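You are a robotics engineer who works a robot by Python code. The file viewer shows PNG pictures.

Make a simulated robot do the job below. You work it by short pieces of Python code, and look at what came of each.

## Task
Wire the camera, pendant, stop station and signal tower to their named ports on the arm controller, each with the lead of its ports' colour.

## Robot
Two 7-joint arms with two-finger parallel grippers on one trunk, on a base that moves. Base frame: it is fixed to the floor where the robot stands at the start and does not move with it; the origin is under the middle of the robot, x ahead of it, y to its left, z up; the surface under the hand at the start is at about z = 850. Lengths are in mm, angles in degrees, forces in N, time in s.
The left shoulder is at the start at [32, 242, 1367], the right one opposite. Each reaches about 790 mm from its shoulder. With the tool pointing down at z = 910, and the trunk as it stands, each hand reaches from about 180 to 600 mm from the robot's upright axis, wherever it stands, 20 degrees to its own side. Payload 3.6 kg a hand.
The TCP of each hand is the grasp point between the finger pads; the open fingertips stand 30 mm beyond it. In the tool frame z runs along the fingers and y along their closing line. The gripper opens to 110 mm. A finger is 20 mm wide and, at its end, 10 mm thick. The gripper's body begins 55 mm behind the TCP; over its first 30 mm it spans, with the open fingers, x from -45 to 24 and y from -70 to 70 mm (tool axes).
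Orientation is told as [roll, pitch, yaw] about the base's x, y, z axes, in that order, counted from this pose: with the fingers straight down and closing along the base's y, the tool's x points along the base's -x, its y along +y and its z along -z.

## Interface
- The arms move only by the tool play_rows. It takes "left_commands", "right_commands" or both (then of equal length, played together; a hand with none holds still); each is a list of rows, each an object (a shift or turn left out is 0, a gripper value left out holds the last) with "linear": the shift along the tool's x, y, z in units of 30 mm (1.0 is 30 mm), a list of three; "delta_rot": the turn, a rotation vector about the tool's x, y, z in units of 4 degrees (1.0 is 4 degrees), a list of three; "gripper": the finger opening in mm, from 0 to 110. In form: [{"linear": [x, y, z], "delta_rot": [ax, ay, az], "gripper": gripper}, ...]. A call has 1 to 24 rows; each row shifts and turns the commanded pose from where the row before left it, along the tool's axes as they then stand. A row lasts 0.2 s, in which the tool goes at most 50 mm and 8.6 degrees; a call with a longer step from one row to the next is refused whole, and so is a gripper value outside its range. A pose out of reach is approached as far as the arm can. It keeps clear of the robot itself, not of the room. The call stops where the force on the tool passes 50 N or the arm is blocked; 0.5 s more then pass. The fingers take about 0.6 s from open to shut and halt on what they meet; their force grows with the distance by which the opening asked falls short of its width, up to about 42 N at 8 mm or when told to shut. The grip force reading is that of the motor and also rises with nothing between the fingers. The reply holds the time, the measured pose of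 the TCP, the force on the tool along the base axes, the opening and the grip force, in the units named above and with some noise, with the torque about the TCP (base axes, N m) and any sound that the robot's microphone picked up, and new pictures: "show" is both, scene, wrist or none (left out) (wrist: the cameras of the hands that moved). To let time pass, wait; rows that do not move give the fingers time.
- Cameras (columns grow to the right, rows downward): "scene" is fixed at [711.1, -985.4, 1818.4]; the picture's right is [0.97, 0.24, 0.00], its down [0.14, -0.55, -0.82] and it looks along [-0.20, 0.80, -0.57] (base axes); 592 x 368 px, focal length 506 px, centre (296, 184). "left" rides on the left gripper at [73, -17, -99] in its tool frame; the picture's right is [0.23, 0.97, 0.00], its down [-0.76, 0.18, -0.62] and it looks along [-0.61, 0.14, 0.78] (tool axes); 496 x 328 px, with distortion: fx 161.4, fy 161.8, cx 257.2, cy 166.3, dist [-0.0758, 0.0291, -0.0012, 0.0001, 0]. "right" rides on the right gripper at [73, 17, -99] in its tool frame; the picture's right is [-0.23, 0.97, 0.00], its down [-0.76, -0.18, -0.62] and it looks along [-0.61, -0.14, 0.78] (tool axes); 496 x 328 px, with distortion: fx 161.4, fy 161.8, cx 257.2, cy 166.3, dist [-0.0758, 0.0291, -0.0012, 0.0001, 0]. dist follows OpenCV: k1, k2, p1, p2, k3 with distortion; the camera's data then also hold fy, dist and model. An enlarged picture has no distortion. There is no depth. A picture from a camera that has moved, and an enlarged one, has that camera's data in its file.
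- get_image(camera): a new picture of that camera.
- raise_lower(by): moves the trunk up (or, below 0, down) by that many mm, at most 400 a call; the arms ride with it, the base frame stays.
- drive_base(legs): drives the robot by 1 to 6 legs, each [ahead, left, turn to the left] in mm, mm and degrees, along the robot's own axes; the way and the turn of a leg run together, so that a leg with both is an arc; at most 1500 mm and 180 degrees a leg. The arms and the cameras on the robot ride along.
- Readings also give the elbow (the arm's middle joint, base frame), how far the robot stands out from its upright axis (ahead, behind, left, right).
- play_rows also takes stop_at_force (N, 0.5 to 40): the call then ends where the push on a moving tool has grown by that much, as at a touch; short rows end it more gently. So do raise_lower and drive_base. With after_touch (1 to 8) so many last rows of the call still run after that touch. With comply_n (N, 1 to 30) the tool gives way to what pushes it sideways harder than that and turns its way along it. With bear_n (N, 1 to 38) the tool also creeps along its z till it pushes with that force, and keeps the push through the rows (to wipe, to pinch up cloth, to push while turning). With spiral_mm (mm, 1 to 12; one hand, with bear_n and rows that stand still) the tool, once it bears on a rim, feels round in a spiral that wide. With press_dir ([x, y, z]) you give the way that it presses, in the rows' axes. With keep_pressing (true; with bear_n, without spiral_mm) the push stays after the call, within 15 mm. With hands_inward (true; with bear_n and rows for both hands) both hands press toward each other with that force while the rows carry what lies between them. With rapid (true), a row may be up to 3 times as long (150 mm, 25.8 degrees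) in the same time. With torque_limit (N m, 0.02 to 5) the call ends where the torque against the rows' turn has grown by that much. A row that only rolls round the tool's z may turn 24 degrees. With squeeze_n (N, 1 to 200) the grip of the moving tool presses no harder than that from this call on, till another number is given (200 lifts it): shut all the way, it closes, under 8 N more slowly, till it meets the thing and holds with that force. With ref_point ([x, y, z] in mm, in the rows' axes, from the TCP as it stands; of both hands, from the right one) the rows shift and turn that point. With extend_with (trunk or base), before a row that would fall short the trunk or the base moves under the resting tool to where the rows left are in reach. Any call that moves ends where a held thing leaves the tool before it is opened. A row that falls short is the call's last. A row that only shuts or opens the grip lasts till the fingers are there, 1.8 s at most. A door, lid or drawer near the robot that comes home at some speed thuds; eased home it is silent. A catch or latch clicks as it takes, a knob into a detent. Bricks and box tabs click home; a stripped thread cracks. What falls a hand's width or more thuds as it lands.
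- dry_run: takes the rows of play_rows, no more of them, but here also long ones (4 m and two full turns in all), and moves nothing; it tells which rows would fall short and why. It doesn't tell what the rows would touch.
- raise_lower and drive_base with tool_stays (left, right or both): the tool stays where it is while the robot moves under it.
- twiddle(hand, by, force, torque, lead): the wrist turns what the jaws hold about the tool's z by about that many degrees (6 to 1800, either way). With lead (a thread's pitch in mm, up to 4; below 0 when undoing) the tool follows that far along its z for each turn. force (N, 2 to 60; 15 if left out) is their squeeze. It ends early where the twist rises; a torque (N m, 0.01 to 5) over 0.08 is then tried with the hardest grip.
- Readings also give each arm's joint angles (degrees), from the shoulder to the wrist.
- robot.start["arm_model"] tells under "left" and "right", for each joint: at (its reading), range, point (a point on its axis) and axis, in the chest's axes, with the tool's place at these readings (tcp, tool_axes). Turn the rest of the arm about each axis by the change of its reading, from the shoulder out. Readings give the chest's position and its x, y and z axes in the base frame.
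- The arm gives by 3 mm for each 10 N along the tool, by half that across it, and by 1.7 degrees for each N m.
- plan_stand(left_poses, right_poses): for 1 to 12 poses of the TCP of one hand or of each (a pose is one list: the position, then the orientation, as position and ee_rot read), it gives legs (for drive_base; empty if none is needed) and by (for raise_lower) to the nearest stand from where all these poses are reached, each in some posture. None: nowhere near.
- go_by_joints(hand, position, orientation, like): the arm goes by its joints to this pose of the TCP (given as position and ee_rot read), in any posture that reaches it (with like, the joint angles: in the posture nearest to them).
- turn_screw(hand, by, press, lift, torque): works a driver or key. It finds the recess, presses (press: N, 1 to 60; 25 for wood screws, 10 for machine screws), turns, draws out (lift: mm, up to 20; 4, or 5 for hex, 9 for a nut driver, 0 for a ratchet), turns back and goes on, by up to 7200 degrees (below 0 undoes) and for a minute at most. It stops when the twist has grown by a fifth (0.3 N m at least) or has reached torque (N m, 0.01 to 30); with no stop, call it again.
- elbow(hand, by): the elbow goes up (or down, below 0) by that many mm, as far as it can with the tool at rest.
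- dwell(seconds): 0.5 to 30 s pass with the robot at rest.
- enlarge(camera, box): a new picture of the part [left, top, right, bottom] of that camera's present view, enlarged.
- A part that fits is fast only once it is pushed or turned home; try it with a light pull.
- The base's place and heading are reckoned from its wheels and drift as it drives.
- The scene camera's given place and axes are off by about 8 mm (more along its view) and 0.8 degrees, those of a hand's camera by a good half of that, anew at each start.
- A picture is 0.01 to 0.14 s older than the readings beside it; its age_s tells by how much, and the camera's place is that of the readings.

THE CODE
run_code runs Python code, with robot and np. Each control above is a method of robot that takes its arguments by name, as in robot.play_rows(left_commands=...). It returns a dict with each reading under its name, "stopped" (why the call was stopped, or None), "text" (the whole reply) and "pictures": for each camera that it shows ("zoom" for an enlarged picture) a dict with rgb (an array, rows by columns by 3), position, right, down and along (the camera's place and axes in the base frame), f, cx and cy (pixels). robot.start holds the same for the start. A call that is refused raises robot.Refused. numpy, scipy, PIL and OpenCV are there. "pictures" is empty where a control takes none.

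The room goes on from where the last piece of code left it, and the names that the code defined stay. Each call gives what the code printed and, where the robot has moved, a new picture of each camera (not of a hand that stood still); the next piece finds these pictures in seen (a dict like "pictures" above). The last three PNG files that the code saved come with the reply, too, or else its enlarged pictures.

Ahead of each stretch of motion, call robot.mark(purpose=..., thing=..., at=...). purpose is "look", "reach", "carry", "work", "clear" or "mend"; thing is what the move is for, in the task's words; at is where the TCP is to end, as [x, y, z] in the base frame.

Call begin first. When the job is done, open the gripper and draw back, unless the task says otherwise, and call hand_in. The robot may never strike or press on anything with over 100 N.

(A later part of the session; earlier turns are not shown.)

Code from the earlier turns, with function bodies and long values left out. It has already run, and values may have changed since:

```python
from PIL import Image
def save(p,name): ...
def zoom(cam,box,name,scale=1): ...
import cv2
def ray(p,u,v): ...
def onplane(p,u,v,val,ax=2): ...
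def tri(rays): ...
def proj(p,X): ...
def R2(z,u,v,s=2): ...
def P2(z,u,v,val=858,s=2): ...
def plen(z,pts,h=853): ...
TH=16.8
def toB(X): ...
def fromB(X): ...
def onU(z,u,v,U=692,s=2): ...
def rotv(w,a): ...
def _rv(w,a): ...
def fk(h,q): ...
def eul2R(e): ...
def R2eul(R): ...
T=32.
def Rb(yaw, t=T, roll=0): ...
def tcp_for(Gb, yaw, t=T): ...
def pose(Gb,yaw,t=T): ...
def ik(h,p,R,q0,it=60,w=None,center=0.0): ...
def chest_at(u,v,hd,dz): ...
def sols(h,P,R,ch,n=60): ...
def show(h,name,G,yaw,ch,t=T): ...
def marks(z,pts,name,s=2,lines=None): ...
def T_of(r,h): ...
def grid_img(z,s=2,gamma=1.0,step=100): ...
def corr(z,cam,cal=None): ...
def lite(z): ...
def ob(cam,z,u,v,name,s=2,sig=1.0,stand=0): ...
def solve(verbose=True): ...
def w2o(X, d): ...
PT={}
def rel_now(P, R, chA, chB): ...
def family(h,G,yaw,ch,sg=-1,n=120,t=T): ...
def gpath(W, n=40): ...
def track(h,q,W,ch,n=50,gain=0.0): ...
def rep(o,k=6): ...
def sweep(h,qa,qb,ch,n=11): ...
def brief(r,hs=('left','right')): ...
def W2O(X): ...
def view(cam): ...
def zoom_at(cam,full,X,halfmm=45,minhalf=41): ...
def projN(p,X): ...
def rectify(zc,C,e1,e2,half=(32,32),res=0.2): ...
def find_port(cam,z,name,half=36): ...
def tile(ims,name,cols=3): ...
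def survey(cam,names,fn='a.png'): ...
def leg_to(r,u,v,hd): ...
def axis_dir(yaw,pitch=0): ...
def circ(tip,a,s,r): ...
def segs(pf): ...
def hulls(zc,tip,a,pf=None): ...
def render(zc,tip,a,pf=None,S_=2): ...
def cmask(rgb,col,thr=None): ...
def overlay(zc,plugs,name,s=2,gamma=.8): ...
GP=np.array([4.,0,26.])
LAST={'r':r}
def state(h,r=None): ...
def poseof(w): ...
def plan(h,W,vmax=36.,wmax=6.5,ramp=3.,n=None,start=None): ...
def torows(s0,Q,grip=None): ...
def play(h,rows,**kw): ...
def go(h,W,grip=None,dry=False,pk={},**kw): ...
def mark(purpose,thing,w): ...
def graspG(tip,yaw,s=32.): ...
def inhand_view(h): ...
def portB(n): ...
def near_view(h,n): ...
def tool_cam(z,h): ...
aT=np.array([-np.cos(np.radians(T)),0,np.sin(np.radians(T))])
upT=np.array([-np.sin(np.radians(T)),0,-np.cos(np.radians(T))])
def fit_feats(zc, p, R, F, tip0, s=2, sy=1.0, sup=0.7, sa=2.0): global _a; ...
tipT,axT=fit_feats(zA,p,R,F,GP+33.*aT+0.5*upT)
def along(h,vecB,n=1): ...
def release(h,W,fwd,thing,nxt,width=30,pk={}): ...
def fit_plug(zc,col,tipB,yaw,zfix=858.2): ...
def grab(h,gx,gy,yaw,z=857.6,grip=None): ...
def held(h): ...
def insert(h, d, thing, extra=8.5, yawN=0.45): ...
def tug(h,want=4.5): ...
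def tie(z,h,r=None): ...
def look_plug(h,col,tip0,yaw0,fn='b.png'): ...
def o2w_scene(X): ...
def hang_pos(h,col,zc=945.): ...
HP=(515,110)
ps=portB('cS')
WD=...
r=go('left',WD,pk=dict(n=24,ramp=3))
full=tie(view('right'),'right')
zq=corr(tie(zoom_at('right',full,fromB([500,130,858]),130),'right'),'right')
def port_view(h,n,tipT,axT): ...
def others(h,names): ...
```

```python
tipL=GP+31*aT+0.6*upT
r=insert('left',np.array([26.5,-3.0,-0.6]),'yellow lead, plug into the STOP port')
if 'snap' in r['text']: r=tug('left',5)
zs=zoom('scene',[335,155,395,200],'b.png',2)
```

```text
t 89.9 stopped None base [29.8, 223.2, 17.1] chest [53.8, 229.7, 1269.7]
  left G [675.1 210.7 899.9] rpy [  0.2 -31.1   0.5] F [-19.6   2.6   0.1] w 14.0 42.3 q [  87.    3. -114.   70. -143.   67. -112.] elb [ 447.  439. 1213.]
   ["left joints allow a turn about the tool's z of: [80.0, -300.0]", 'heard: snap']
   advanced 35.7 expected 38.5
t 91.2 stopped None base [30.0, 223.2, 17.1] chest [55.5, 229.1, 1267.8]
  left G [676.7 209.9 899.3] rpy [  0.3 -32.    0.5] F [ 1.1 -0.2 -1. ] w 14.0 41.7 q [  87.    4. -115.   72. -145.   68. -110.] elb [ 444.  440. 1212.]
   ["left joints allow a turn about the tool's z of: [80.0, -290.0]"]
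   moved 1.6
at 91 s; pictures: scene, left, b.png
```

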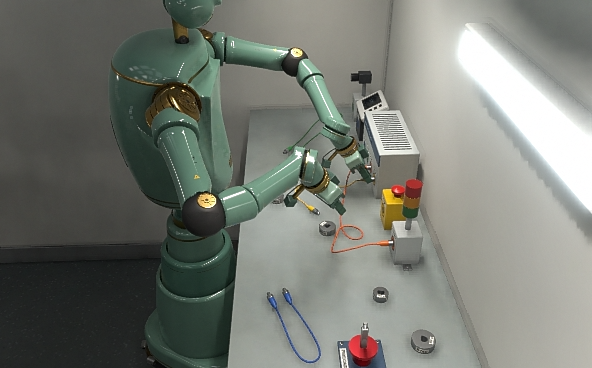

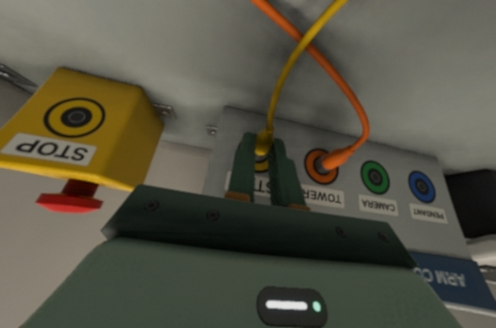

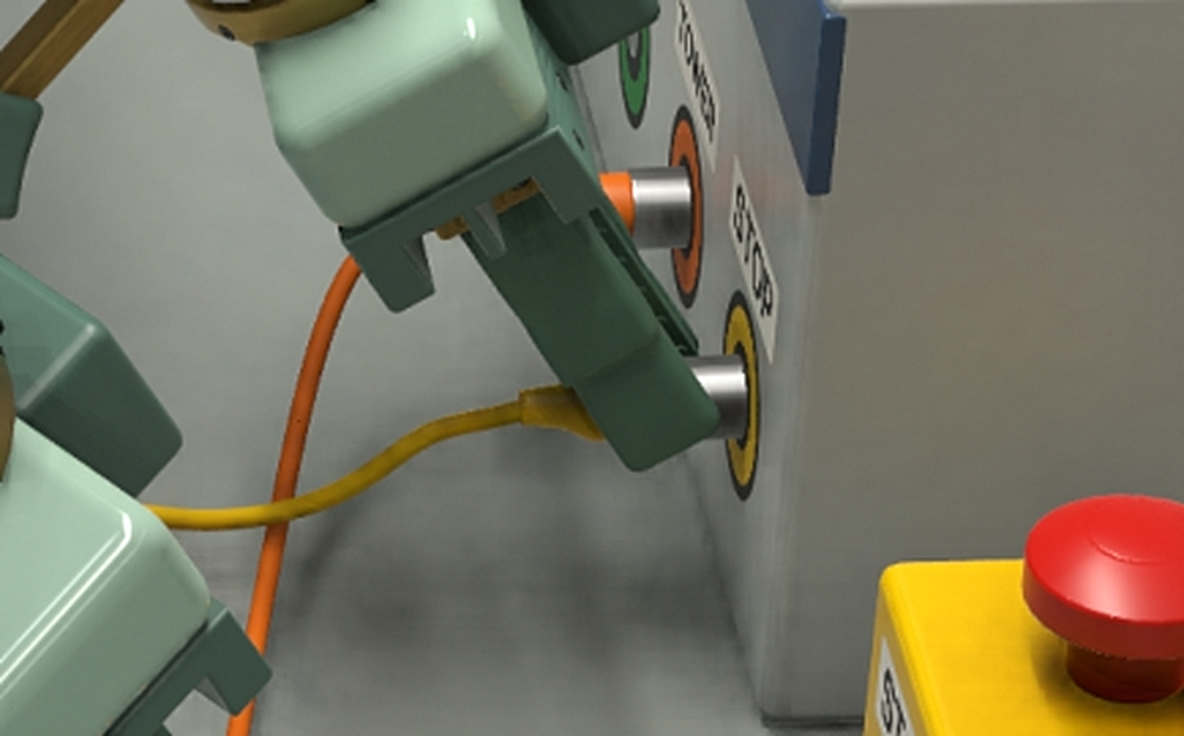

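```python
r=play('left',along('left',[-2.2,0,0],1)+[{},{},{}])
full=corr(tie(view('right'),'right'),'right')
a=toB(P2(zq,378,325,858.2));b=toB(P2(zq,628,208,858.2));print(a,np.degrees(np.arctan2(*(a-b)[1::-1])))
tipY2,yawY2=look_plug('right','y',a,np.degrees(np.arctan2(*(a-b)[1::-1])),'a.png')
chN=(np.array(r['chest position']),np.array(r['chest axes']).T)
gB=toB(W2O(PT['gBt']));gA=toB(W2O(PT['gAt']));print(gB,gA)
gx,gy=graspG(gB,-122.3)
family('left',(gx,gy,960),-122.3,chN,n=80)
Pm,Rm=tcp_for((610,250,1000),0),Rb(0);qa,e,_=ik('left',chN[1].T@(Pm-chN[0]),chN[1].T@Rm,r['left_joint angles'])
for like in ([80,63,-94,102,141,-90,-64],[45,60,-50,102,130,-125,-40]):
    Pm,Rm=tcp_for((gx,gy,975),-122.3),Rb(-122.3);qb,e,_=ik('left',chN[1].T@(Pm-chN[0]),chN[1].T@Rm,like);print(qa,qb);sweep('left',qa,qb,chN)
```

```text
t 92.0 stopped None base [30.0, 223.2, 17.1] chest [57.9, 231.1, 1269.7]
  left G [676.7 209.9 899.3] rpy [  0.1 -32.3   0.6] F [ 7.9 -1.3 -4. ] w 14.0 41.8 q [  87.    4. -115.   73. -145.   68. -109.] elb [ 445.  441. 1215.]
   ["left joints allow a turn about the tool's z of: [80.0, -290.0]"]
[515.6  96.5 858.2] -39.32807921014806
plug [512.9  90.2 858.2] -49.1 0.031
[439.4 441.  857.7] [405.2 462.5 857.6]
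    [ 106.   61. -128.  105.  145.  -72.  -79.] [ 309.  710. 1284.] 19
    [  85.   66. -100.  105.  139.  -84.  -68.] [ 291.  719. 1236.] 25
    [ 75.  66. -88. 105. 137. -89. -64.] [ 284.  720. 1218.] 27
    [ 62.  65. -71. 105. 135. -96. -59.] [ 276.  718. 1191.] 29
    [  41.   58.  -42.  105.  135. -114.  -49.] [ 263.  702. 1135.] 29
    [  26.   40.  -14.  105.  146. -153.  -22.] [ 254.  643. 1052.] 11
    [-58. 130.  26. 105. 159. -58. -96.] [ 338.  678. 1342.] 5
    [-63. 125.  36. 105. 151. -63. -88.] [ 325.  694. 1319.] 3
    [ 114.  -18.  139.  105.  -83.  -90. -166.] [ 435.  370. 1346.] 5
[ 102.6   16.7 -114.4  103.8 -145.3   80.1 -104.2] [ 81.1  66.7 -92.8 106.2 139.3 -88.6 -64.2]
   tip [616. 250. 999.] wrist [ 499.  250. 1185.] elbow [ 446.  511. 1298.]
   tip [550. 223. 975.] wrist [ 511.  276. 1185.] elbow [ 440.  537. 1287.]
   tip [ 511.  182. 1000.] wrist [ 521.  304. 1183.] elbow [ 431.  563. 1276.]
   tip [ 519.  153. 1054.] wrist [ 529.  333. 1180.] elbow [ 420.  587. 1266.]
   tip [ 574.  160. 1103.] wrist [ 535.  364. 1177.] elbow [ 407.  611. 1257.]
   tip [ 644.  211. 1118.] wrist [ 539.  396. 1173.] elbow [ 391.  633. 1248.]
   tip [ 691.  291. 1089.] wrist [ 539.  429. 1170.] elbow [ 373.  654. 1242.]
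   tip [ 688.  374. 1032.] wrist [ 538.  462. 1166.] elbow [ 353.  674. 1236.]
   tip [632. 433. 977.] wrist [ 533.  495. 1163.] elbow [ 332.  692. 1233.]
   tip [544. 460. 953.] wrist [ 526.  529. 1161.] elbow [ 309.  708. 1231.]
   tip [454. 463. 974.] wrist [ 516.  562. 1160.] elbow [ 285.  722. 1231.]
[ 102.6   16.7 -114.4  103.8 -145.3   80.1 -104.2] [  42.3   59.1  -42.2  106.2  136.9 -115.1  -46.4]
   tip [616. 250. 999.] wrist [ 499.  250. 1185.] elbow [ 446.  511. 1298.]
   tip [539. 184. 983.] wrist [ 505.  262. 1186.] elbow [ 442.  533. 1269.]
   tip [ 500.  122. 1034.] wrist [ 512.  281. 1186.] elbow [ 434.  554. 1241.]
   tip [ 523.   96. 1116.] wrist [ 521.  305. 1184.] elbow [ 421.  575. 1216.]
   tip [ 596.  125. 1174.] wrist [ 528.  334. 1180.] elbow [ 405.  596. 1193.]
   tip [ 676.  199. 1174.] wrist [ 534.  367. 1175.] elbow [ 386.  616. 1174.]
   tip [ 719.  291. 1118.] wrist [ 538.  404. 1170.] elbow [ 364.  636. 1158.]
   tip [ 701.  368. 1038.] wrist [ 537.  443. 1164.] elbow [ 340.  655. 1147.]
   tip [632. 417. 975.] wrist [ 534.  484. 1160.] elbow [ 315.  672. 1140.]
   tip [541. 444. 954.] wrist [ 526.  524. 1158.] elbow [ 290.  689. 1138.]
   tip [454. 463. 974.] wrist [ 516.  562. 1160.] elbow [ 264.  704. 1141.]
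at 92 s; pictures: scene, a.png
```

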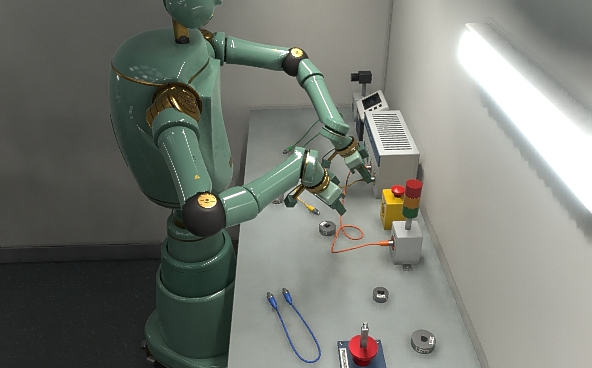

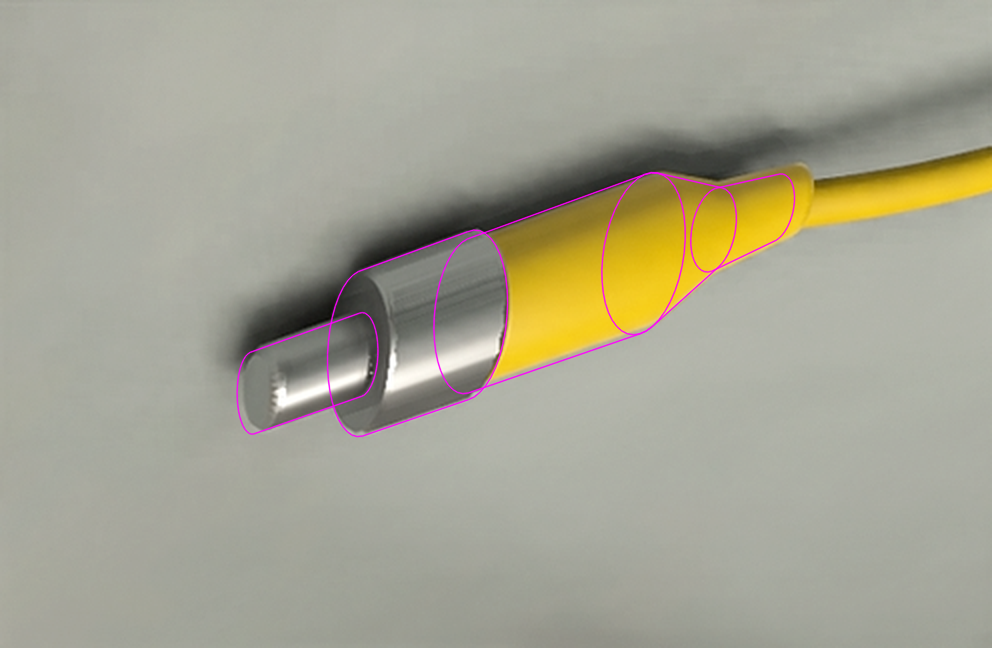

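```python
r=release('left',[(600,255,1020,0),(580,300,1070,0)],3,'yellow lead, plug in the STOP port',None)
chN=(np.array(r['chest position']),np.array(r['chest axes']).T)
Pm,Rm=tcp_for((gx+5,gy+5,1030),-122.3),Rb(-122.3);qb,e,_=ik('left',chN[1].T@(Pm-chN[0]),chN[1].T@Rm,[100,66,-110,106,142,-88,-66]);print(qb,e);sweep('left',r['left_joint angles'],qb,chN)
```

```text
t 92.7 stopped None base [29.8, 223.2, 17.1] chest [55.2, 230.7, 1268.5]
  left G [674.7 210.4 900.6] rpy [  0.1 -32.3   0.6] F [-0.1  0.1 -0.1] w 30.2 0.1 q [  87.    4. -115.   73. -145.   68. -109.] elb [ 445.  441. 1215.]
   ["left joints allow a turn about the tool's z of: [80.0, -300.0]"]
rows 10
t 95.2 stopped None base [29.9, 223.2, 17.1] chest [56.2, 230.1, 1268.0]
  left G [ 582.1  300.  1070.2] rpy [  0.  -32.1  -0.3] F [ 0.7  0.2 -0.5] w 30.2 0.0 q [ 113.   28. -112.  117. -140.   84. -109.] elb [ 413.  571. 1345.]
   ["left joints allow a turn about the tool's z of: [90.0, -300.0]"]
[ 102.5   67.  -109.   107.   149.   -90.5  -63.9] 0.0011532232649962577
   tip [ 587.  299. 1070.] wrist [ 470.  300. 1256.] elbow [ 415.  570. 1346.]
   tip [ 526.  268. 1046.] wrist [ 484.  322. 1256.] elbow [ 408.  589. 1338.]
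   tip [ 489.  224. 1070.] wrist [ 496.  345. 1254.] elbow [ 399.  607. 1330.]
   tip [ 499.  191. 1124.] wrist [ 506.  370. 1251.] elbow [ 389.  625. 1323.]
   tip [ 555.  192. 1175.] wrist [ 514.  396. 1248.] elbow [ 378.  642. 1315.]
   tip [ 629.  239. 1193.] wrist [ 521.  423. 1243.] elbow [ 365.  658. 1308.]
   tip [ 682.  316. 1164.] wrist [ 526.  451. 1239.] elbow [ 351.  673. 1301.]
   tip [ 685.  396. 1104.] wrist [ 528.  479. 1233.] elbow [ 336.  687. 1294.]
   tip [ 632.  451. 1043.] wrist [ 528.  508. 1228.] elbow [ 320.  700. 1288.]
   tip [ 547.  472. 1012.] wrist [ 526.  538. 1222.] elbow [ 303.  712. 1282.]
   tip [ 459.  468. 1029.] wrist [ 521.  567. 1215.] elbow [ 285.  723. 1277.]
at 95 s; pictures: scene, left
```

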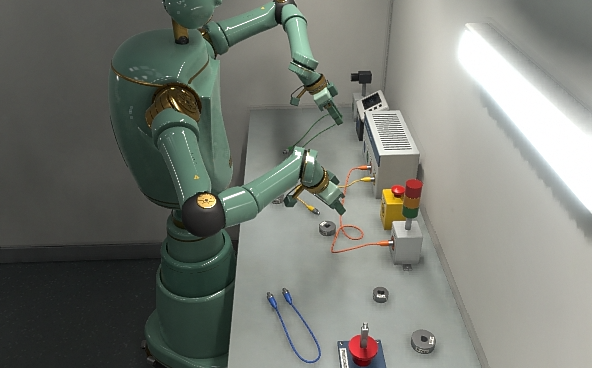

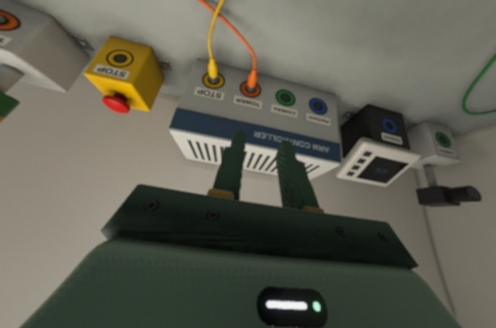

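```python
others('left',['dS','cC','cP','dP','dC'])
mark('reach','green lead, plug for the camera',(gx,gy,858,-122.3))
r=robot.go_by_joints(hand='left',position=list(Pm),orientation=list(R2eul(Rm)),like=list(qb));LAST['r']=r;brief(r)
tipY2,yawY2=look_plug('right','y',tipY2,yawY2,'a.png')
g2=graspG(tipY2,yawY2);pd=portB('dS');print(g2,pd)
WR=[(515,40,985,-10),(g2[0],g2[1],925,yawY2)]
go('right',WR+[(g2[0],g2[1],858,yawY2),(g2[0],g2[1],900,yawY2),(570,70,930,-15),(610,pd[1],905,0),(678,pd[1],900,0)],dry=True,pk=dict(n=24,ramp=.1))
chN=(np.array(r['chest position']),np.array(r['chest axes']).T)
rep(track('right',r['right_joint angles'],[tuple(state('right')[:4])]+WR+[(g2[0],g2[1],858,yawY2)],chN,gain=0),4)
```

```text
dS [698.1  46.4 898.4] map [698.1  47.4 899.3] {'off': (np.float64(1.0), np.float64(1.0)), 'r': array([10.8, 17.9]), 'n': [72, 72], 'rms': 0.03, 'score': 40}
   cC [694.8 351.2 900.6] map [694.8 352.7 899.2] {'off': (np.float64(1.5), np.float64(-1.4)), 'r': array([10.7, 17.8]), 'n': [72, 72], 'rms': 0.04, 'score': 39}
   cP [694.1 420.3 901.3] map [694.1 422.6 899.2] {'off': (np.float64(2.3), np.float64(-2.0)), 'r': array([10.6, 17.8]), 'n': [72, 72], 'rms': 0.04, 'score': 40}
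   dP [692.4 591.9 902.4] map [692.4 597.5 899.2] {'off': (np.float64(5.6), np.float64(-3.2)), 'r': array([10.6, 17.7]), 'n': [72, 72], 'rms': 0.04, 'score': 40}
   dC [690.9 737.2 903.5] map [690.9 747.1 899.3] {'off': (np.float64(9.9), np.float64(-4.3)), 'r': array([10.6, 17.5]), 'n': [72, 72], 'rms': 0.05, 'score': 30}
t 101.0 stopped None base [29.9, 223.2, 17.1] chest [55.7, 231.1, 1272.3]
  left G [ 462.1  474.3 1030.2] rpy [   0.   -32.1 -122. ] F [-0.6  0.6 -0.1] w 30.2 0.0 q [  98.   67. -105.  107.  148.  -92.  -63.] elb [ 284.  720. 1274.]
  right G [544.  -60.2 988.5] rpy [  0.  -32.1  34.6] F [-0.2  0.2 -1.1] w 30.2 0.0 q [ 47.  70. -54. 123.  82. -68.  35.] elb [ 240. -322. 1186.]
plug [511.5  89.  858.2] -49.3 0.031
(np.float64(490.59890814756477), np.float64(113.21218732706001)) [698.1  47.4 899.3]
rows 24
right hand would fall short: row 10, 11, 12 (row 10: joint 7 at its end (1 is at the shoulder); short by 15.0 mm and 7.0 degrees; another posture of the arm reaches the last pose; with extend_with the robot looks for a place from which the rows are in reach)
  maxerr 73.8 minmargin 2 max elbow v -93 min elbow z 1103
     [544. -60. 989.  35.] [ 47.  70. -55. 123.  82. -69.  35.] [ 241. -321. 1186.] 0.0
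     [523.  12. 987.   3.] [  50.   50.  -62.  133.   69. -109.  102.] [ 307. -260. 1127.] 0.0
     [501.  83. 970. -33.] [ 105.   18. -123.  121.   92.  -98.  170.] [ 443. -107. 1310.] 11.8
     [491. 113. 858. -49.] [  97.   15. -123.  108.   96.  -88.  170.] [ 449.  -93. 1269.] 73.8
at 101 s; pictures: scene, left, a.png
```

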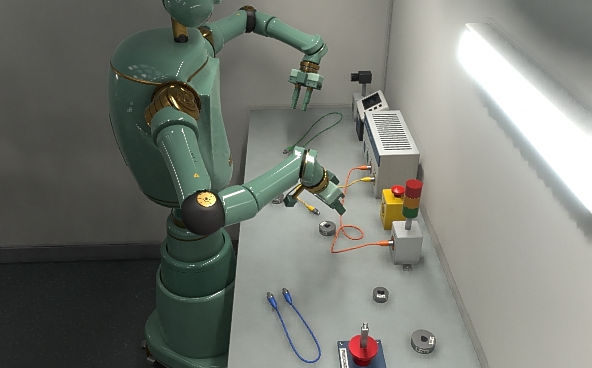

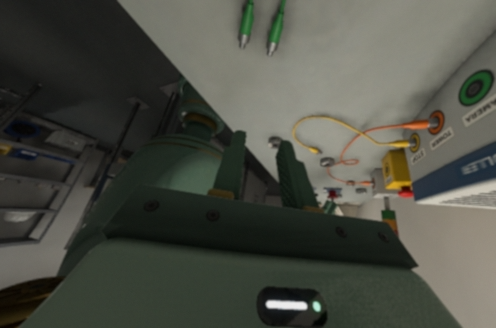

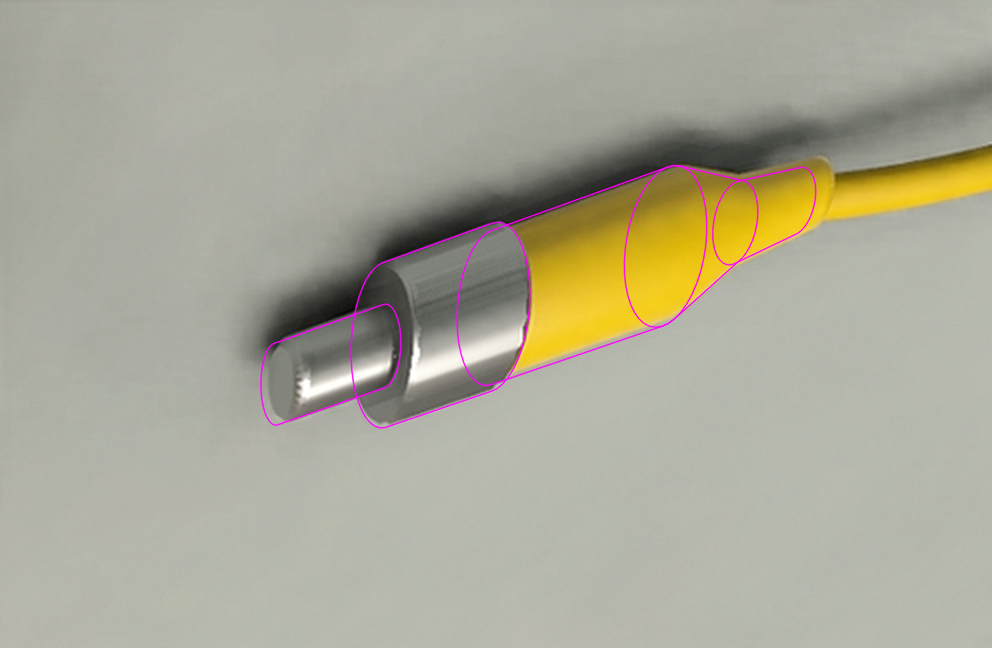

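```python
for z in (925,858):
    print(z);family('right',(g2[0],g2[1],z),yawY2,chN,n=150)
print('-40');family('right',(g2[0],g2[1],858),-40,chN,n=100)
print('pos');family('right',(g2[0],g2[1],858),yawY2,chN,sg=1,n=100)
print('pos port');family('right',(676,47,900),0,chN,sg=1,n=100)
```

```text
925
    [ 108.   -4. -136.  109.  102.  -86. -171.] [ 447.    5. 1324.] 1
    [  76.   15. -102.  109.  103. -138. -161.] [ 432.  -86. 1166.] 11
    [  67.   16.  -92.  109.  106. -153. -156.] [ 413.  -92. 1126.] 11
    [  15.  -10.  -38.  109.   33. -160.  140.] [220.  35. 976.] 4
    [   7.  -22.  -29.  109.   -1. -135.  108.] [178.  92. 988.] 1
858
    [ 100.   -9. -143.  101.   95.  -79. -171.] [ 446.   31. 1278.] 1
    [  82.    8. -120.  101.   90. -110. -170.] [ 442.  -52. 1188.] 2
    [  73.   12. -110.  101.   88. -122. -170.] [ 426.  -73. 1147.] 2
    [  57.   15.  -92.  101.   84. -140. -171.] [ 386.  -88. 1082.] 1
    [  31.    9.  -62.  101.   63. -156.  172.] [293. -60. 998.] 0
    [  20.    1.  -49.  101.   39. -148.  149.] [242. -22. 975.] 16
    [  12.   -7.  -39.  101.   17. -136.  129.] [202.  20. 969.] 16
    [   5.  -18.  -29.  101.   -6. -121.  108.] [166.  71. 978.] 5
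-40
    [  44.   17.  -79.  105.   69. -144.  170.] [ 339.  -97. 1036.] 2
    [  36.   14.  -69.  105.   62. -146.  163.] [ 308.  -86. 1011.] 9
    [  22.    7.  -54.  105.   42. -143.  144.] [252. -52. 979.] 21
    [  10.   -5.  -39.  105.   14. -129.  116.] [191.   7. 965.] 18
    [   2.  -16.  -29.  105.   -7. -115.   96.] [152.  62. 974.] 7
pos
    [ 102.  -11. -145.  101. -127.   76.  -34.] [ 445.   38. 1284.] 2
    [  87.    4. -126.  101. -153.  103.  -54.] [ 448.  -36. 1212.] 11
    [ 61.  15. -96. 101. 163. 136. -93.] [ 397.  -86. 1097.] 1
    [  48.   14.  -82.  101.  138.  149. -116.] [ 357.  -85. 1049.] 15
    [   4.  -19.  -28.  101.   91.  119. -154.] [163.  77. 980.] 4
pos port
    [ 105.   15. -145.   89. -137.   40.  -86.] [ 445. -101. 1303.] 2
    [  81.   31. -105.   89. -154.   67. -121.] [ 413. -173. 1197.] 10
    [  71.   32.  -89.   89. -162.   75. -132.] [ 396. -177. 1157.] 2
    [ 31.   5. -21.  89. 152.  98. 171.] [ 305.  -52. 1005.] 1
    [ 28. -11.  -3.  89. 139.  97. 154.] [ 289.   25. 1002.] 12
    [ 29. -23.  11.  89. 131.  92. 144.] [ 285.   80. 1019.] 0
at 101 s; pictures: none, as the robot has not moved
```

```python
def best(h,G,yaw,t,ch,sg=-1,umin=310):
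    s=[x for x in sols(h,tcp_for(G,yaw,t),Rb(yaw,t),ch,50) if np.sign(x[0][5])==sg and x[1][0]>umin and x[0][6]>0]
    if not s: return None
    x=max(s,key=lambda x:x[2]);return np.round(x[0]),np.round(x[1]),round(x[2])
for t in (20,32,42):
    for yaw in (-49,-40,-32): print(t,yaw,best('right',(g2[0],g2[1],858),yaw,t,chN))
Pm,Rm=tcp_for((g2[0],g2[1],940),yawY2),Rb(yawY2);qb,e,_=ik('right',chN[1].T@(Pm-chN[0]),chN[1].T@Rm,[100,4,-126,110,-150,110,-50]);print(qb,e);sweep('right',r['right_joint angles'],qb,chN)
```

```text
20 -49 (array([  36.,   14.,  -61.,  103.,   74., -146.,  167.]), array([ 311.,  -86., 1013.]), 5)
20 -40 (array([  39.,   18.,  -66.,  105.,   72., -138.,  158.]), array([ 322., -105., 1024.]), 14)
20 -32 (array([  51.,   23.,  -81.,  107.,   74., -124.,  154.]), array([ 361., -131., 1069.]), 18)
32 -49 None
32 -40 (array([  40.,   16.,  -74.,  105.,   66., -145.,  167.]), array([ 325.,  -93., 1024.]), 5)
32 -32 (array([  37.,   18.,  -72.,  108.,   58., -138.,  153.]), array([ 313., -104., 1018.]), 19)
42 -49 None
42 -40 None
42 -32 (array([  38.,   16.,  -80.,  106.,   51., -143.,  161.]), array([ 315.,  -96., 1017.]), 11)
[  99.     6.3 -122.5  110.3 -144.8  106.8  -55.6] 0.011025054619414259
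   tip [549. -56. 988.] wrist [ 453. -123. 1174.] elbow [ 242. -321. 1186.]
   tip [ 606.    6. 1025.] wrist [ 463.  -87. 1163.] elbow [ 271. -304. 1171.]
   tip [ 627.   84. 1077.] wrist [ 470.  -48. 1156.] elbow [ 301. -283. 1163.]
   tip [ 601.  170. 1126.] wrist [ 473.   -8. 1152.] elbow [ 331. -260. 1160.]
   tip [ 533.  244. 1149.] wrist [ 472.   33. 1150.] elbow [ 360. -234. 1164.]
   tip [ 445.  290. 1132.] wrist [ 467.   72. 1149.] elbow [ 386. -205. 1174.]
   tip [ 369.  295. 1076.] wrist [ 459.  107. 1147.] elbow [ 409. -175. 1188.]
   tip [ 333.  262. 1003.] wrist [ 448.  138. 1144.] elbow [ 428. -143. 1207.]
   tip [351. 206. 941.] wrist [ 436.  164. 1140.] elbow [ 442. -111. 1229.]
   tip [414. 149. 916.] wrist [ 426.  184. 1133.] elbow [ 451.  -78. 1253.]
   tip [494. 109. 939.] wrist [ 418.  197. 1125.] elbow [ 454.  -45. 1279.]
at 101 s; pictures: none, as the robot has not moved
```

```python
for yw in (-42,-39,-36):
    WR=[(520,40,970,-5),(g2[0],g2[1],905,yw)]
    print(yw,end=' ');go('right',WR+[(g2[0],g2[1],857,yw),(g2[0]+3,g2[1]-2,890,yw+4),(570,70,930,-10),(610,pd[1],905,0),(678,pd[1],900,0)],dry=True,pk=dict(n=24,ramp=.1))
```

```text
-42 rows 24
every row is in reach
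-39 rows 24
every row is in reach
-36 rows 24
every row is in reach
at 101 s; pictures: scene
```

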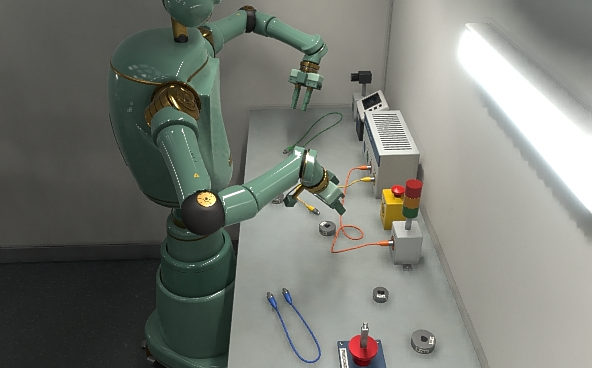

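```python
mark('reach','yellow lead, plug for the stop station',(g2[0],g2[1],858,-40))
r=go('right',[(520,40,970,-5),(g2[0],g2[1],900,-39)])
tipY2,yawY2=look_plug('right','y',tipY2,yawY2,'a.png')
```

```text
rows 15
t 105.7 stopped None base [29.9, 223.2, 17.1] chest [56.1, 230.2, 1268.3]
  right G [489.3 112.4 899.7] rpy [  0.  -32.  -38.7] F [0.1 0.1 0.8] w 30.2 0.1 q [  12.   -5.  -40.  111.   24. -143.  121.] elb [201.   9. 963.]
   ["right joints allow a turn about the tool's z of: [0.0, -330.0]"]
plug [509.6  90.3 858.2] -49.2 0.037
at 106 s; pictures: scene, right, a.png
```

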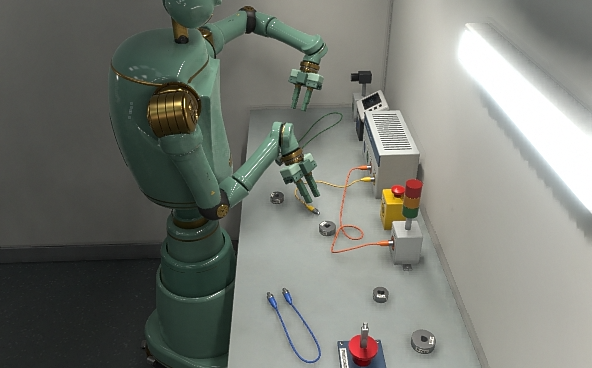

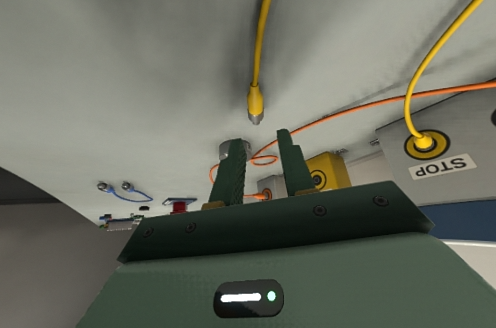

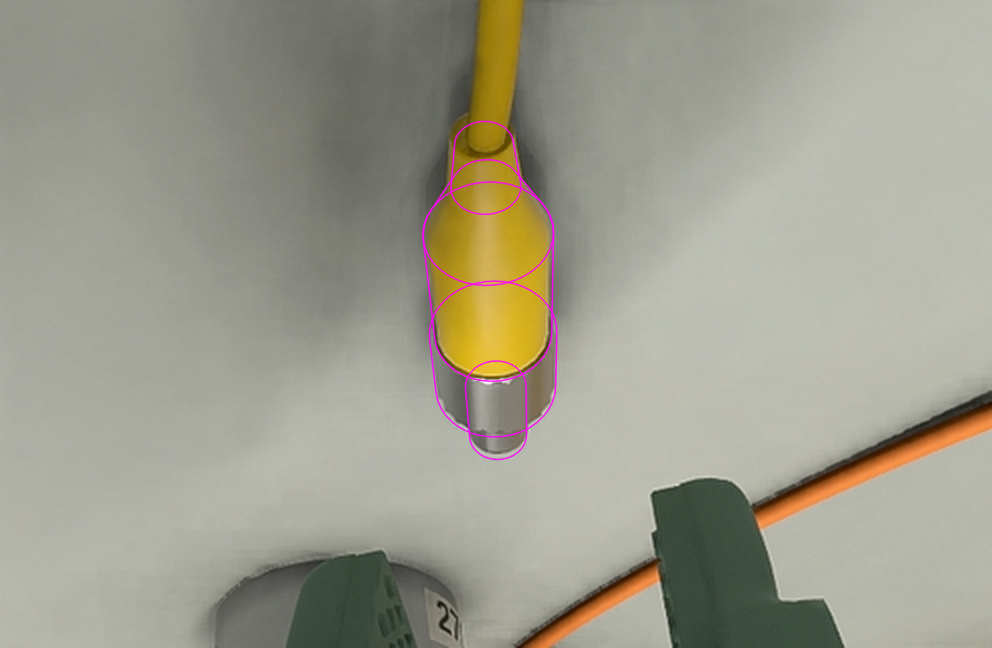

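```python
g2=graspG(tipY2,yawY2)
for yw in (-49,-45,-42):
    s0,Q=plan('right',[(g2[0],g2[1],885,yw),(g2[0],g2[1],857,yw)],vmax=20,ramp=2.5)
    t=robot.dry_run(right_commands=torows(s0,Q))['text'];print(yw,t)
    if 'every row' in t: break
r=grab('right',g2[0],g2[1],yw)
tg,yg=look_plug('right','y',tipY2,yw,'a.png')
```

```text
-49 every row is in reach
t 108.1 stopped None base [29.9, 223.2, 17.1] chest [56.1, 230.3, 1268.2]
  right G [490.1 114.  858.2] rpy [ -0.1 -32.2 -49. ] F [ 0.2 -0.5  0.1] w 14.3 41.8 q [  16.   -3.  -44.  101.   28. -143.  140.] elb [222.   1. 968.]
   ["right joints allow a turn about the tool's z of: [10.0, -360.0]"]
plug [509.4  88.8 858.2] -52.6 0.076
at 108 s; pictures: scene, right, a.png
```

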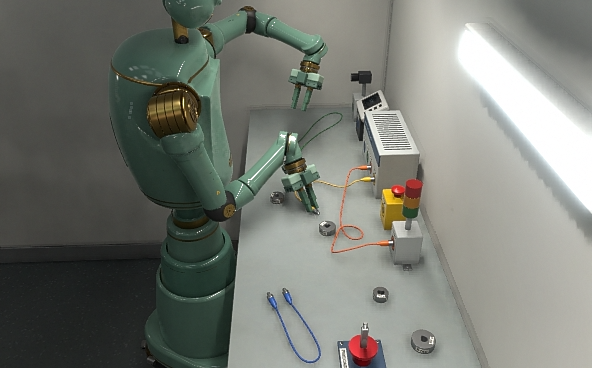

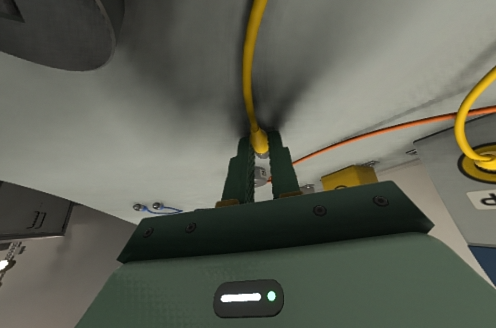

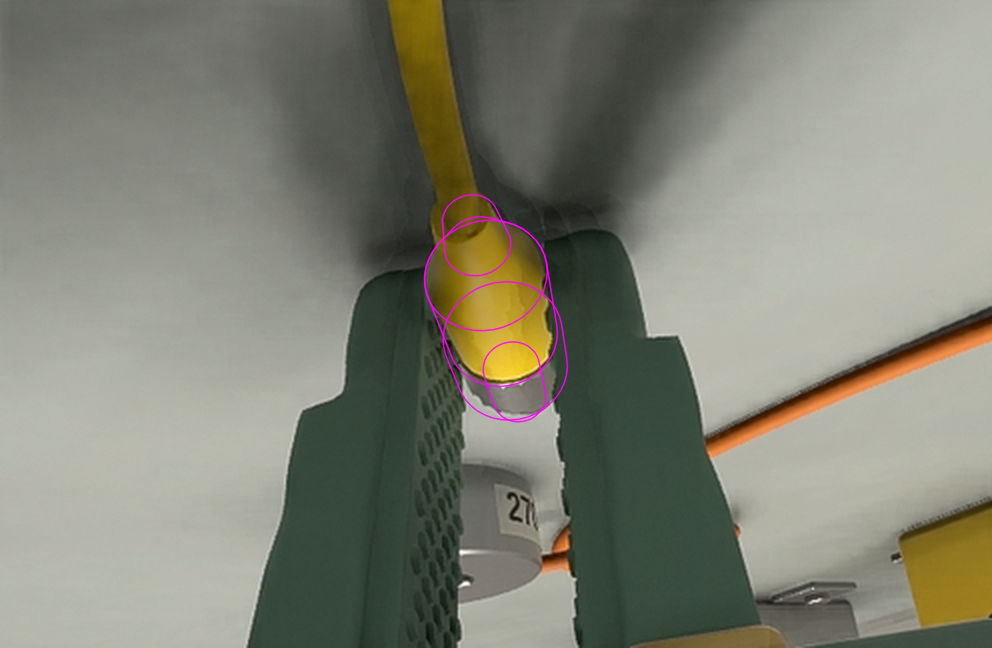

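```python
pd=np.array([698.,46.5,899.5])
mark('carry','yellow lead, plug for the stop station',(pd[0]-20,pd[1],900,0.5))
Wc=[(g2[0]+4,g2[1]-1,895,-42),(555,80,928,-14),(600,pd[1]+2,908,0),(pd[0]-58,pd[1],900,0.5)]
go('right',Wc,dry=True)
r=go('right',Wc)
others('right',['cS'])
zA,X=port_view('right','dS',tipT,axT)
```

```text
rows 12
every row is in reach
rows 12
t 110.8 stopped None base [29.9, 223.2, 17.1] chest [56.3, 230.2, 1268.3]
  right G [637.9  47.3 899.8] rpy [  0.1 -32.1   0.6] F [-0.7 -0.7 -0.9] w 14.3 42.3 q [ 38.  25. -46.  99.  48. -98.  75.] elb [ 317. -149. 1034.]
   ["right joints allow a turn about the tool's z of: [130.0, -290.0]"]
   cS [696.1 211.5 899.3] map [696.1 213.  899.3] {'off': (np.float64(1.5), np.float64(-0.1)), 'r': array([10.9, 17.9]), 'n': [52, 62], 'rms': 0.05, 'score': 30}
dS [698.1  46.3 898.8] {'off': (np.float64(1.2), np.float64(0.5)), 'r': array([10.9, 17.9]), 'n': [30, 26], 'rms': 0.04, 'score': 14} tip [669.1  47.8 900.1]
at 111 s; pictures: scene, right, a.png, c.png, b.png
```

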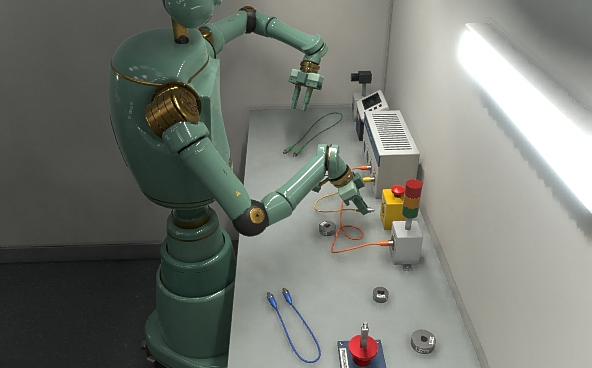

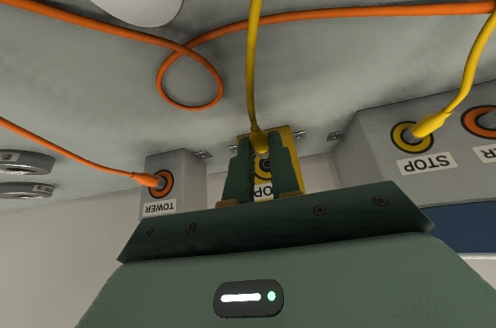

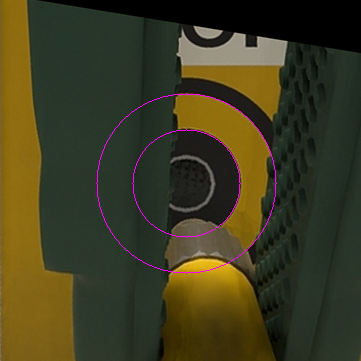

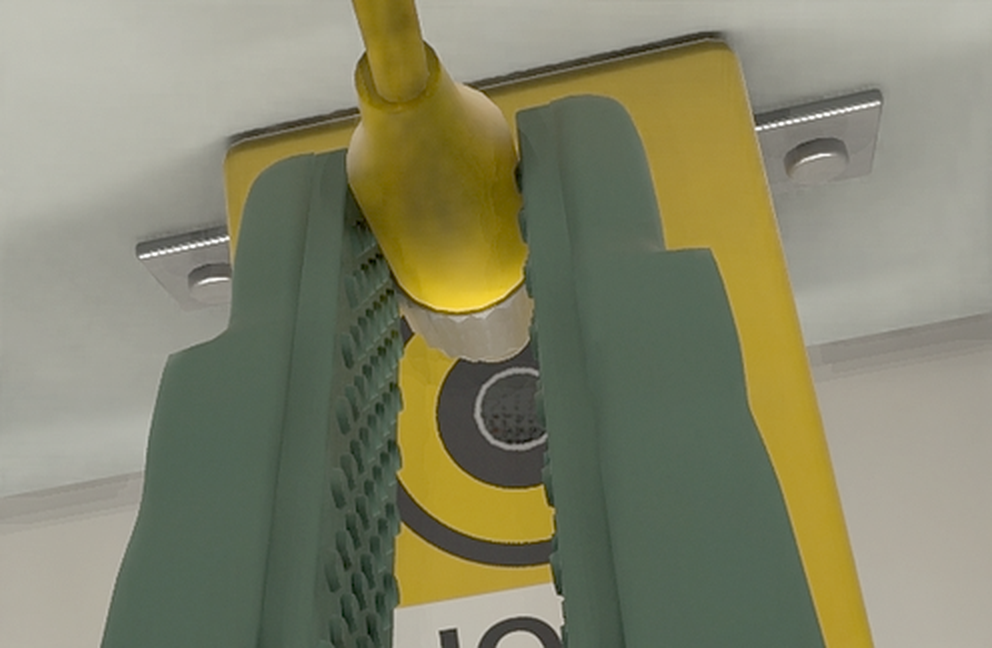

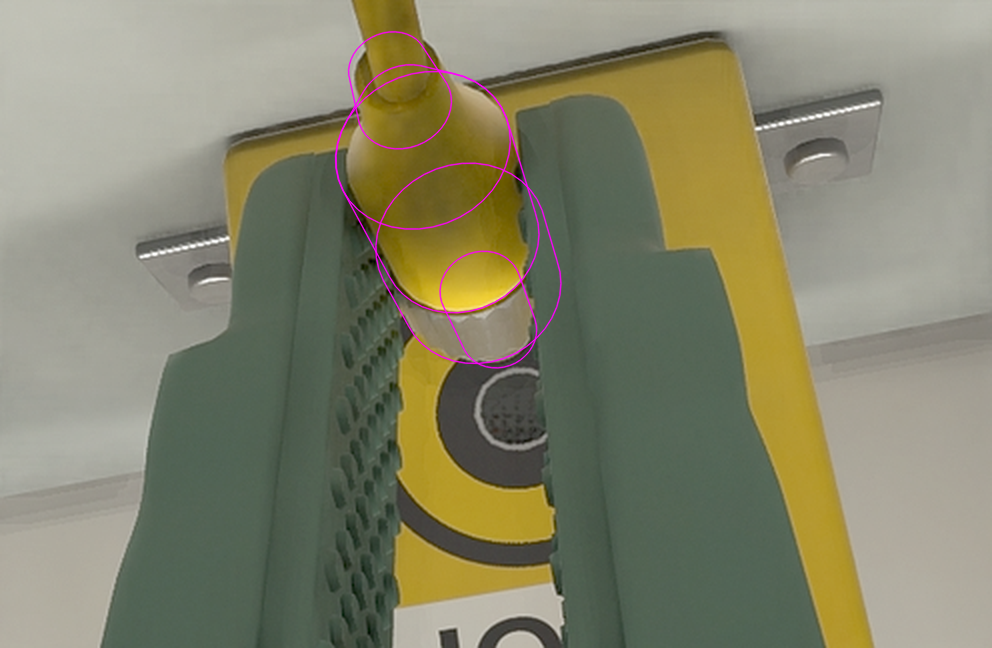

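```python
r=insert('right',np.array([28.,-1.4,-0.6]),'yellow lead, plug into the stop station')
if 'snap' in r['text']: r=tug('right',7)
zs=zoom('scene',[355,185,415,230],'b.png',2)
```

```text
t 114.4 stopped stopped in row 15 (right hand): the force on the tool changed by as much as was asked; the commanded pose now lies on the row's line, as far along as the tool got base [30.0, 223.3, 17.2] chest [54.9, 229.9, 1268.7]
  right G [676.   46.2 900.4] rpy [ -0.1 -31.7   0.6] F [-9.1 -2.8  2.7] w 14.3 42.3 q [ 44.  22. -46.  89.  49. -93.  70.] elb [ 344. -136. 1050.]
   ["right joints allow a turn about the tool's z of: [140.0, -270.0]", 'heard: snap', "stopped in row 15 (right hand): the force on the tool changed by as much as was asked; the commanded pose now lies on the row's line, as far along as the tool got"]
   advanced 38.1 expected 40.0
t 115.4 stopped None base [30.1, 223.3, 17.2] chest [57.3, 230.5, 1268.9]
  right G [675.2  45.5 900.6] rpy [  0.  -32.4   0.5] F [9.5 0.9 0.6] w 14.3 42.1 q [ 43.  23. -46.  90.  48. -93.  70.] elb [ 340. -137. 1051.]
   ["right joints allow a turn about the tool's z of: [140.0, -270.0]"]
   moved -0.9
at 115 s; pictures: scene, right, b.png
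```

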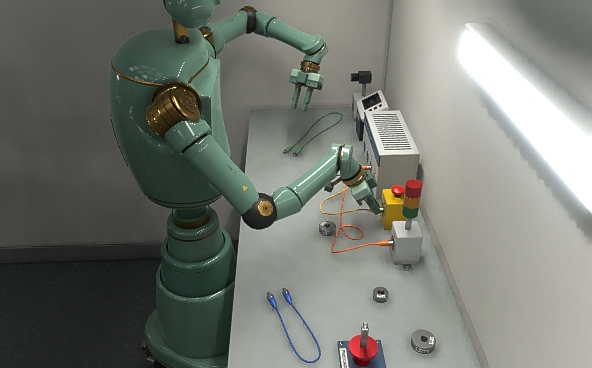

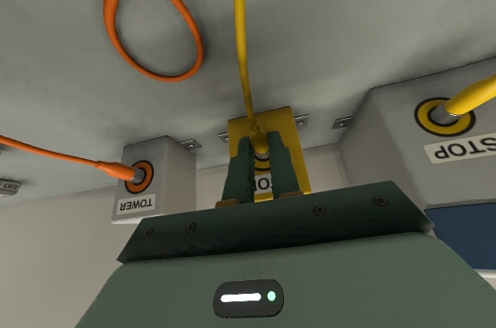

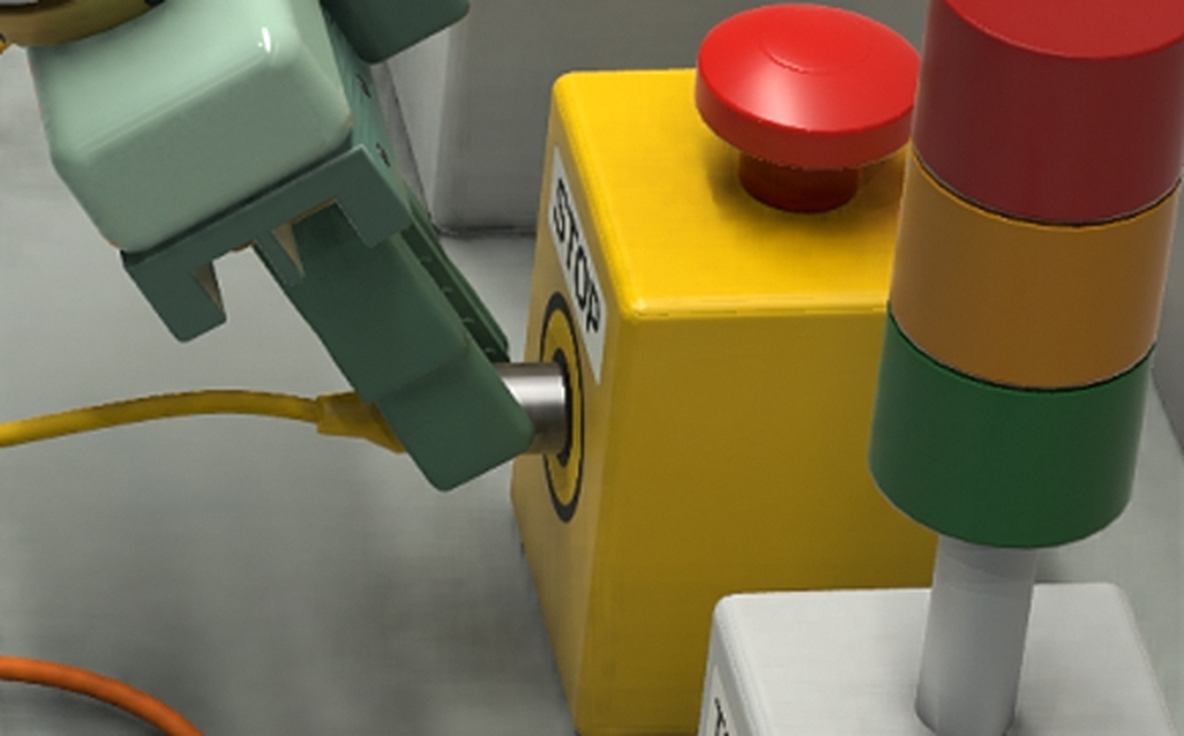

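```python
bB=toB(W2O(PT['bBt']));gb=graspG(bB,110);print(bB,gb)
WR=[(560,-70,1005,35),(440,-220,975,95),(gb[0],gb[1],935,110)]
r=LAST['r'];chN=(np.array(r['chest position']),np.array(r['chest axes']).T)
WLb=[(gb[0],gb[1],858,110),(gb[0]+5,gb[1]+10,950,105),(465,-215,1150,70),(530,-140,1325,30),(550,0,1330,5)]
rep(track('right',r['right_joint angles'],[tuple(state('right')[:4]),(652,46,942,0)]+WR+WLb,chN,gain=0),12)
go('right',[(652,46,942,0)]+WR+WLb,dry=True,pk=dict(n=24,ramp=.1))
tipG,yawG=look_plug('left','g',toB(W2O(PT['gBt'])),-122.3,'a.png')
```

```text
[ 399.1 -222.1  857.6] (np.float64(410.09233388661823), np.float64(-252.21490456437425))
  maxerr 0.0 minmargin 7 max elbow v -137 min elbow z 1048
     [675.  46. 901.   0.] [ 43.  23. -46.  90.  49. -93.  71.] [ 342. -137. 1048.] 0.0
     [619.  22. 974.   7.] [  40.   32.  -40.  112.   64. -110.   75.] [ 321. -186. 1057.] 0.0
     [ 565.  -63. 1005.   33.] [ 30.  56. -26. 120.  87. -92.  36.] [ 248. -287. 1110.] 0.0
     [ 510. -133. 1000.   59.] [ 11.  71.  -9. 115. 113. -81. -11.] [ 183. -332. 1168.] 0.0
     [ 471. -183.  989.   79.] [ -1.  76.   1. 105. 131. -90. -42.] [ 165. -340. 1188.] 0.0
     [ 416. -246.  952.  107.] [  -2.   75.   -1.   92.  142. -111.  -70.] [ 163. -339. 1182.] 0.0
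     [ 410. -252.  860.  110.] [   4.   62.   -8.   81.  129. -113.  -79.] [ 171. -310. 1116.] 0.0
     [ 424. -236. 1008.   98.] [ -19.   80.   19.   99.  146. -107.  -60.] [ 151. -347. 1216.] 0.0
     [ 455. -221. 1118.   77.] [ -22.   81.   41.  105.  151. -111.  -27.] [ 150. -349. 1231.] 0.0
     [ 498. -188. 1256.   51.] [ -17.   96.   51.  106.  152. -105.    8.] [ 180. -346. 1310.] 0.0
     [ 530. -140. 1325.   30.] [-14. 111.  51. 105. 147. -97.  33.] [ 204. -321. 1387.] 0.0
     [ 550.    0. 1330.    5.] [-15. 140.  50. 111. 138. -80.  74.] [ 244. -223. 1499.] 0.0
rows 24
every row is in reach
plug [438.5 438.7 858.2] -122.6 0.077
at 115 s; pictures: scene, a.png
```

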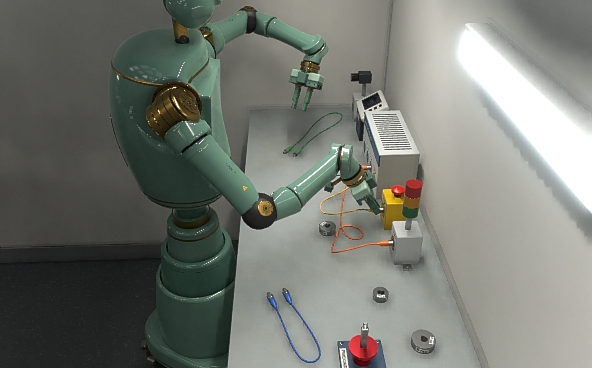

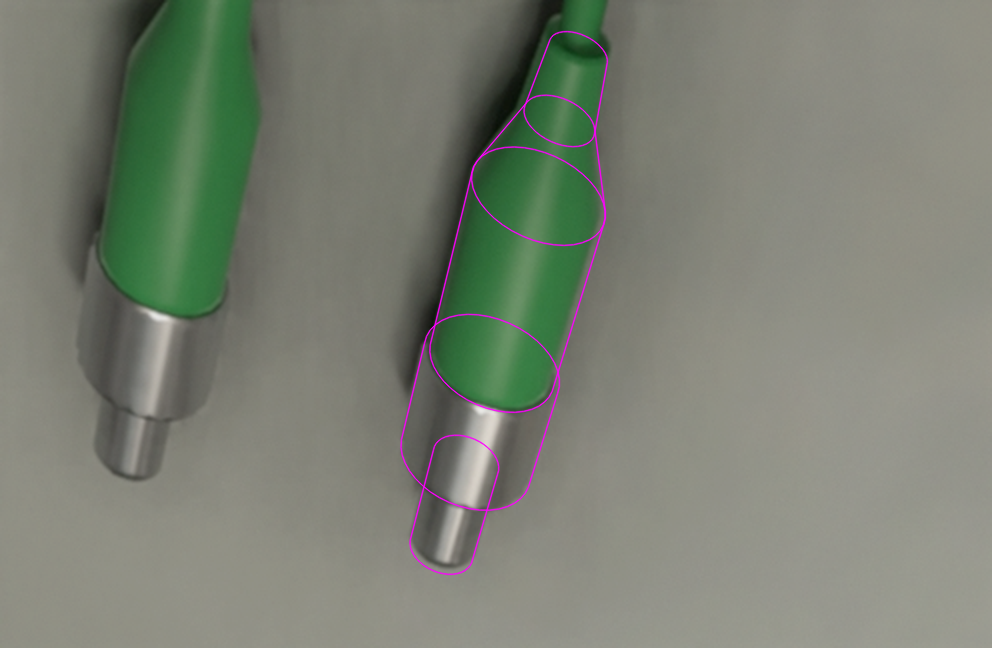

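```python
def base_now():
    x,y,h=LAST['r']['robot x, y, heading'];b=toB([x,y,0]);return b[0],b[1],h-TH
def relW(w,B2):
    u0,v0,h0=base_now();d=rotv([0,0,1],h0-B2[2])@np.array([w[0]-B2[0],w[1]-B2[1],0])
    return (u0+d[0],v0+d[1],w[2],w[3]+h0-B2[2])+tuple(w[4:])
print(base_now())
B2=(95,260,20)
WB2=[(575,400,1330,20),(570,520,1315,15),(568,520,1265,15),(505,505,1205,15),(490,450,1100,10),(550,421,965,0),(638,421,901,0),(684,421,900,0)]
pre=[(652,46,942,0)]+WR+WLb
allW=pre+[relW(w,B2) for w in WB2]
print(np.array(allW))
def dryW(h,W):
    s0=state(h);Q=np.array([list(w)+[T,0.][len(w)-4:] for w in W]);return robot.dry_run(**{h+'_commands':torows(s0,Q)})['text']
print(dryW('right',allW))
```

```text
(np.float64(93.35611713341574), np.float64(205.06958671088202), 0.3999999999999986)
[[ 652.    46.   942.     0. ]
 [ 560.   -70.  1005.    35. ]
 [ 440.  -220.   975.    95. ]
 [ 410.1 -252.2  935.   110. ]
 [ 410.1 -252.2  858.   110. ]
 [ 415.1 -242.2  950.   105. ]
 [ 465.  -215.  1150.    70. ]
 [ 530.  -140.  1325.    30. ]
 [ 550.     0.  1330.     5. ]
 [ 592.5  175.9 1330.     0.4]
 [ 628.1  290.7 1315.    -4.6]
 [ 626.2  291.3 1265.    -4.6]
 [ 561.8  298.3 1205.    -4.6]
 [ 529.2  251.6 1100.    -9.6]
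 [ 576.   204.1  965.   -19.6]
 [ 658.9  174.6  901.   -19.6]
 [ 702.2  159.2  900.   -19.6]]
right hand would fall short: row 10, 11, 12, 13, 14, 15, 16, 17 (row 10: joint 2 at its end (1 is at the shoulder); short by 94.0 mm and 2.0 degrees; another posture of the arm reaches the last pose; with extend_with the robot looks for a place from which the rows are in reach)
at 115 s; pictures: scene
```

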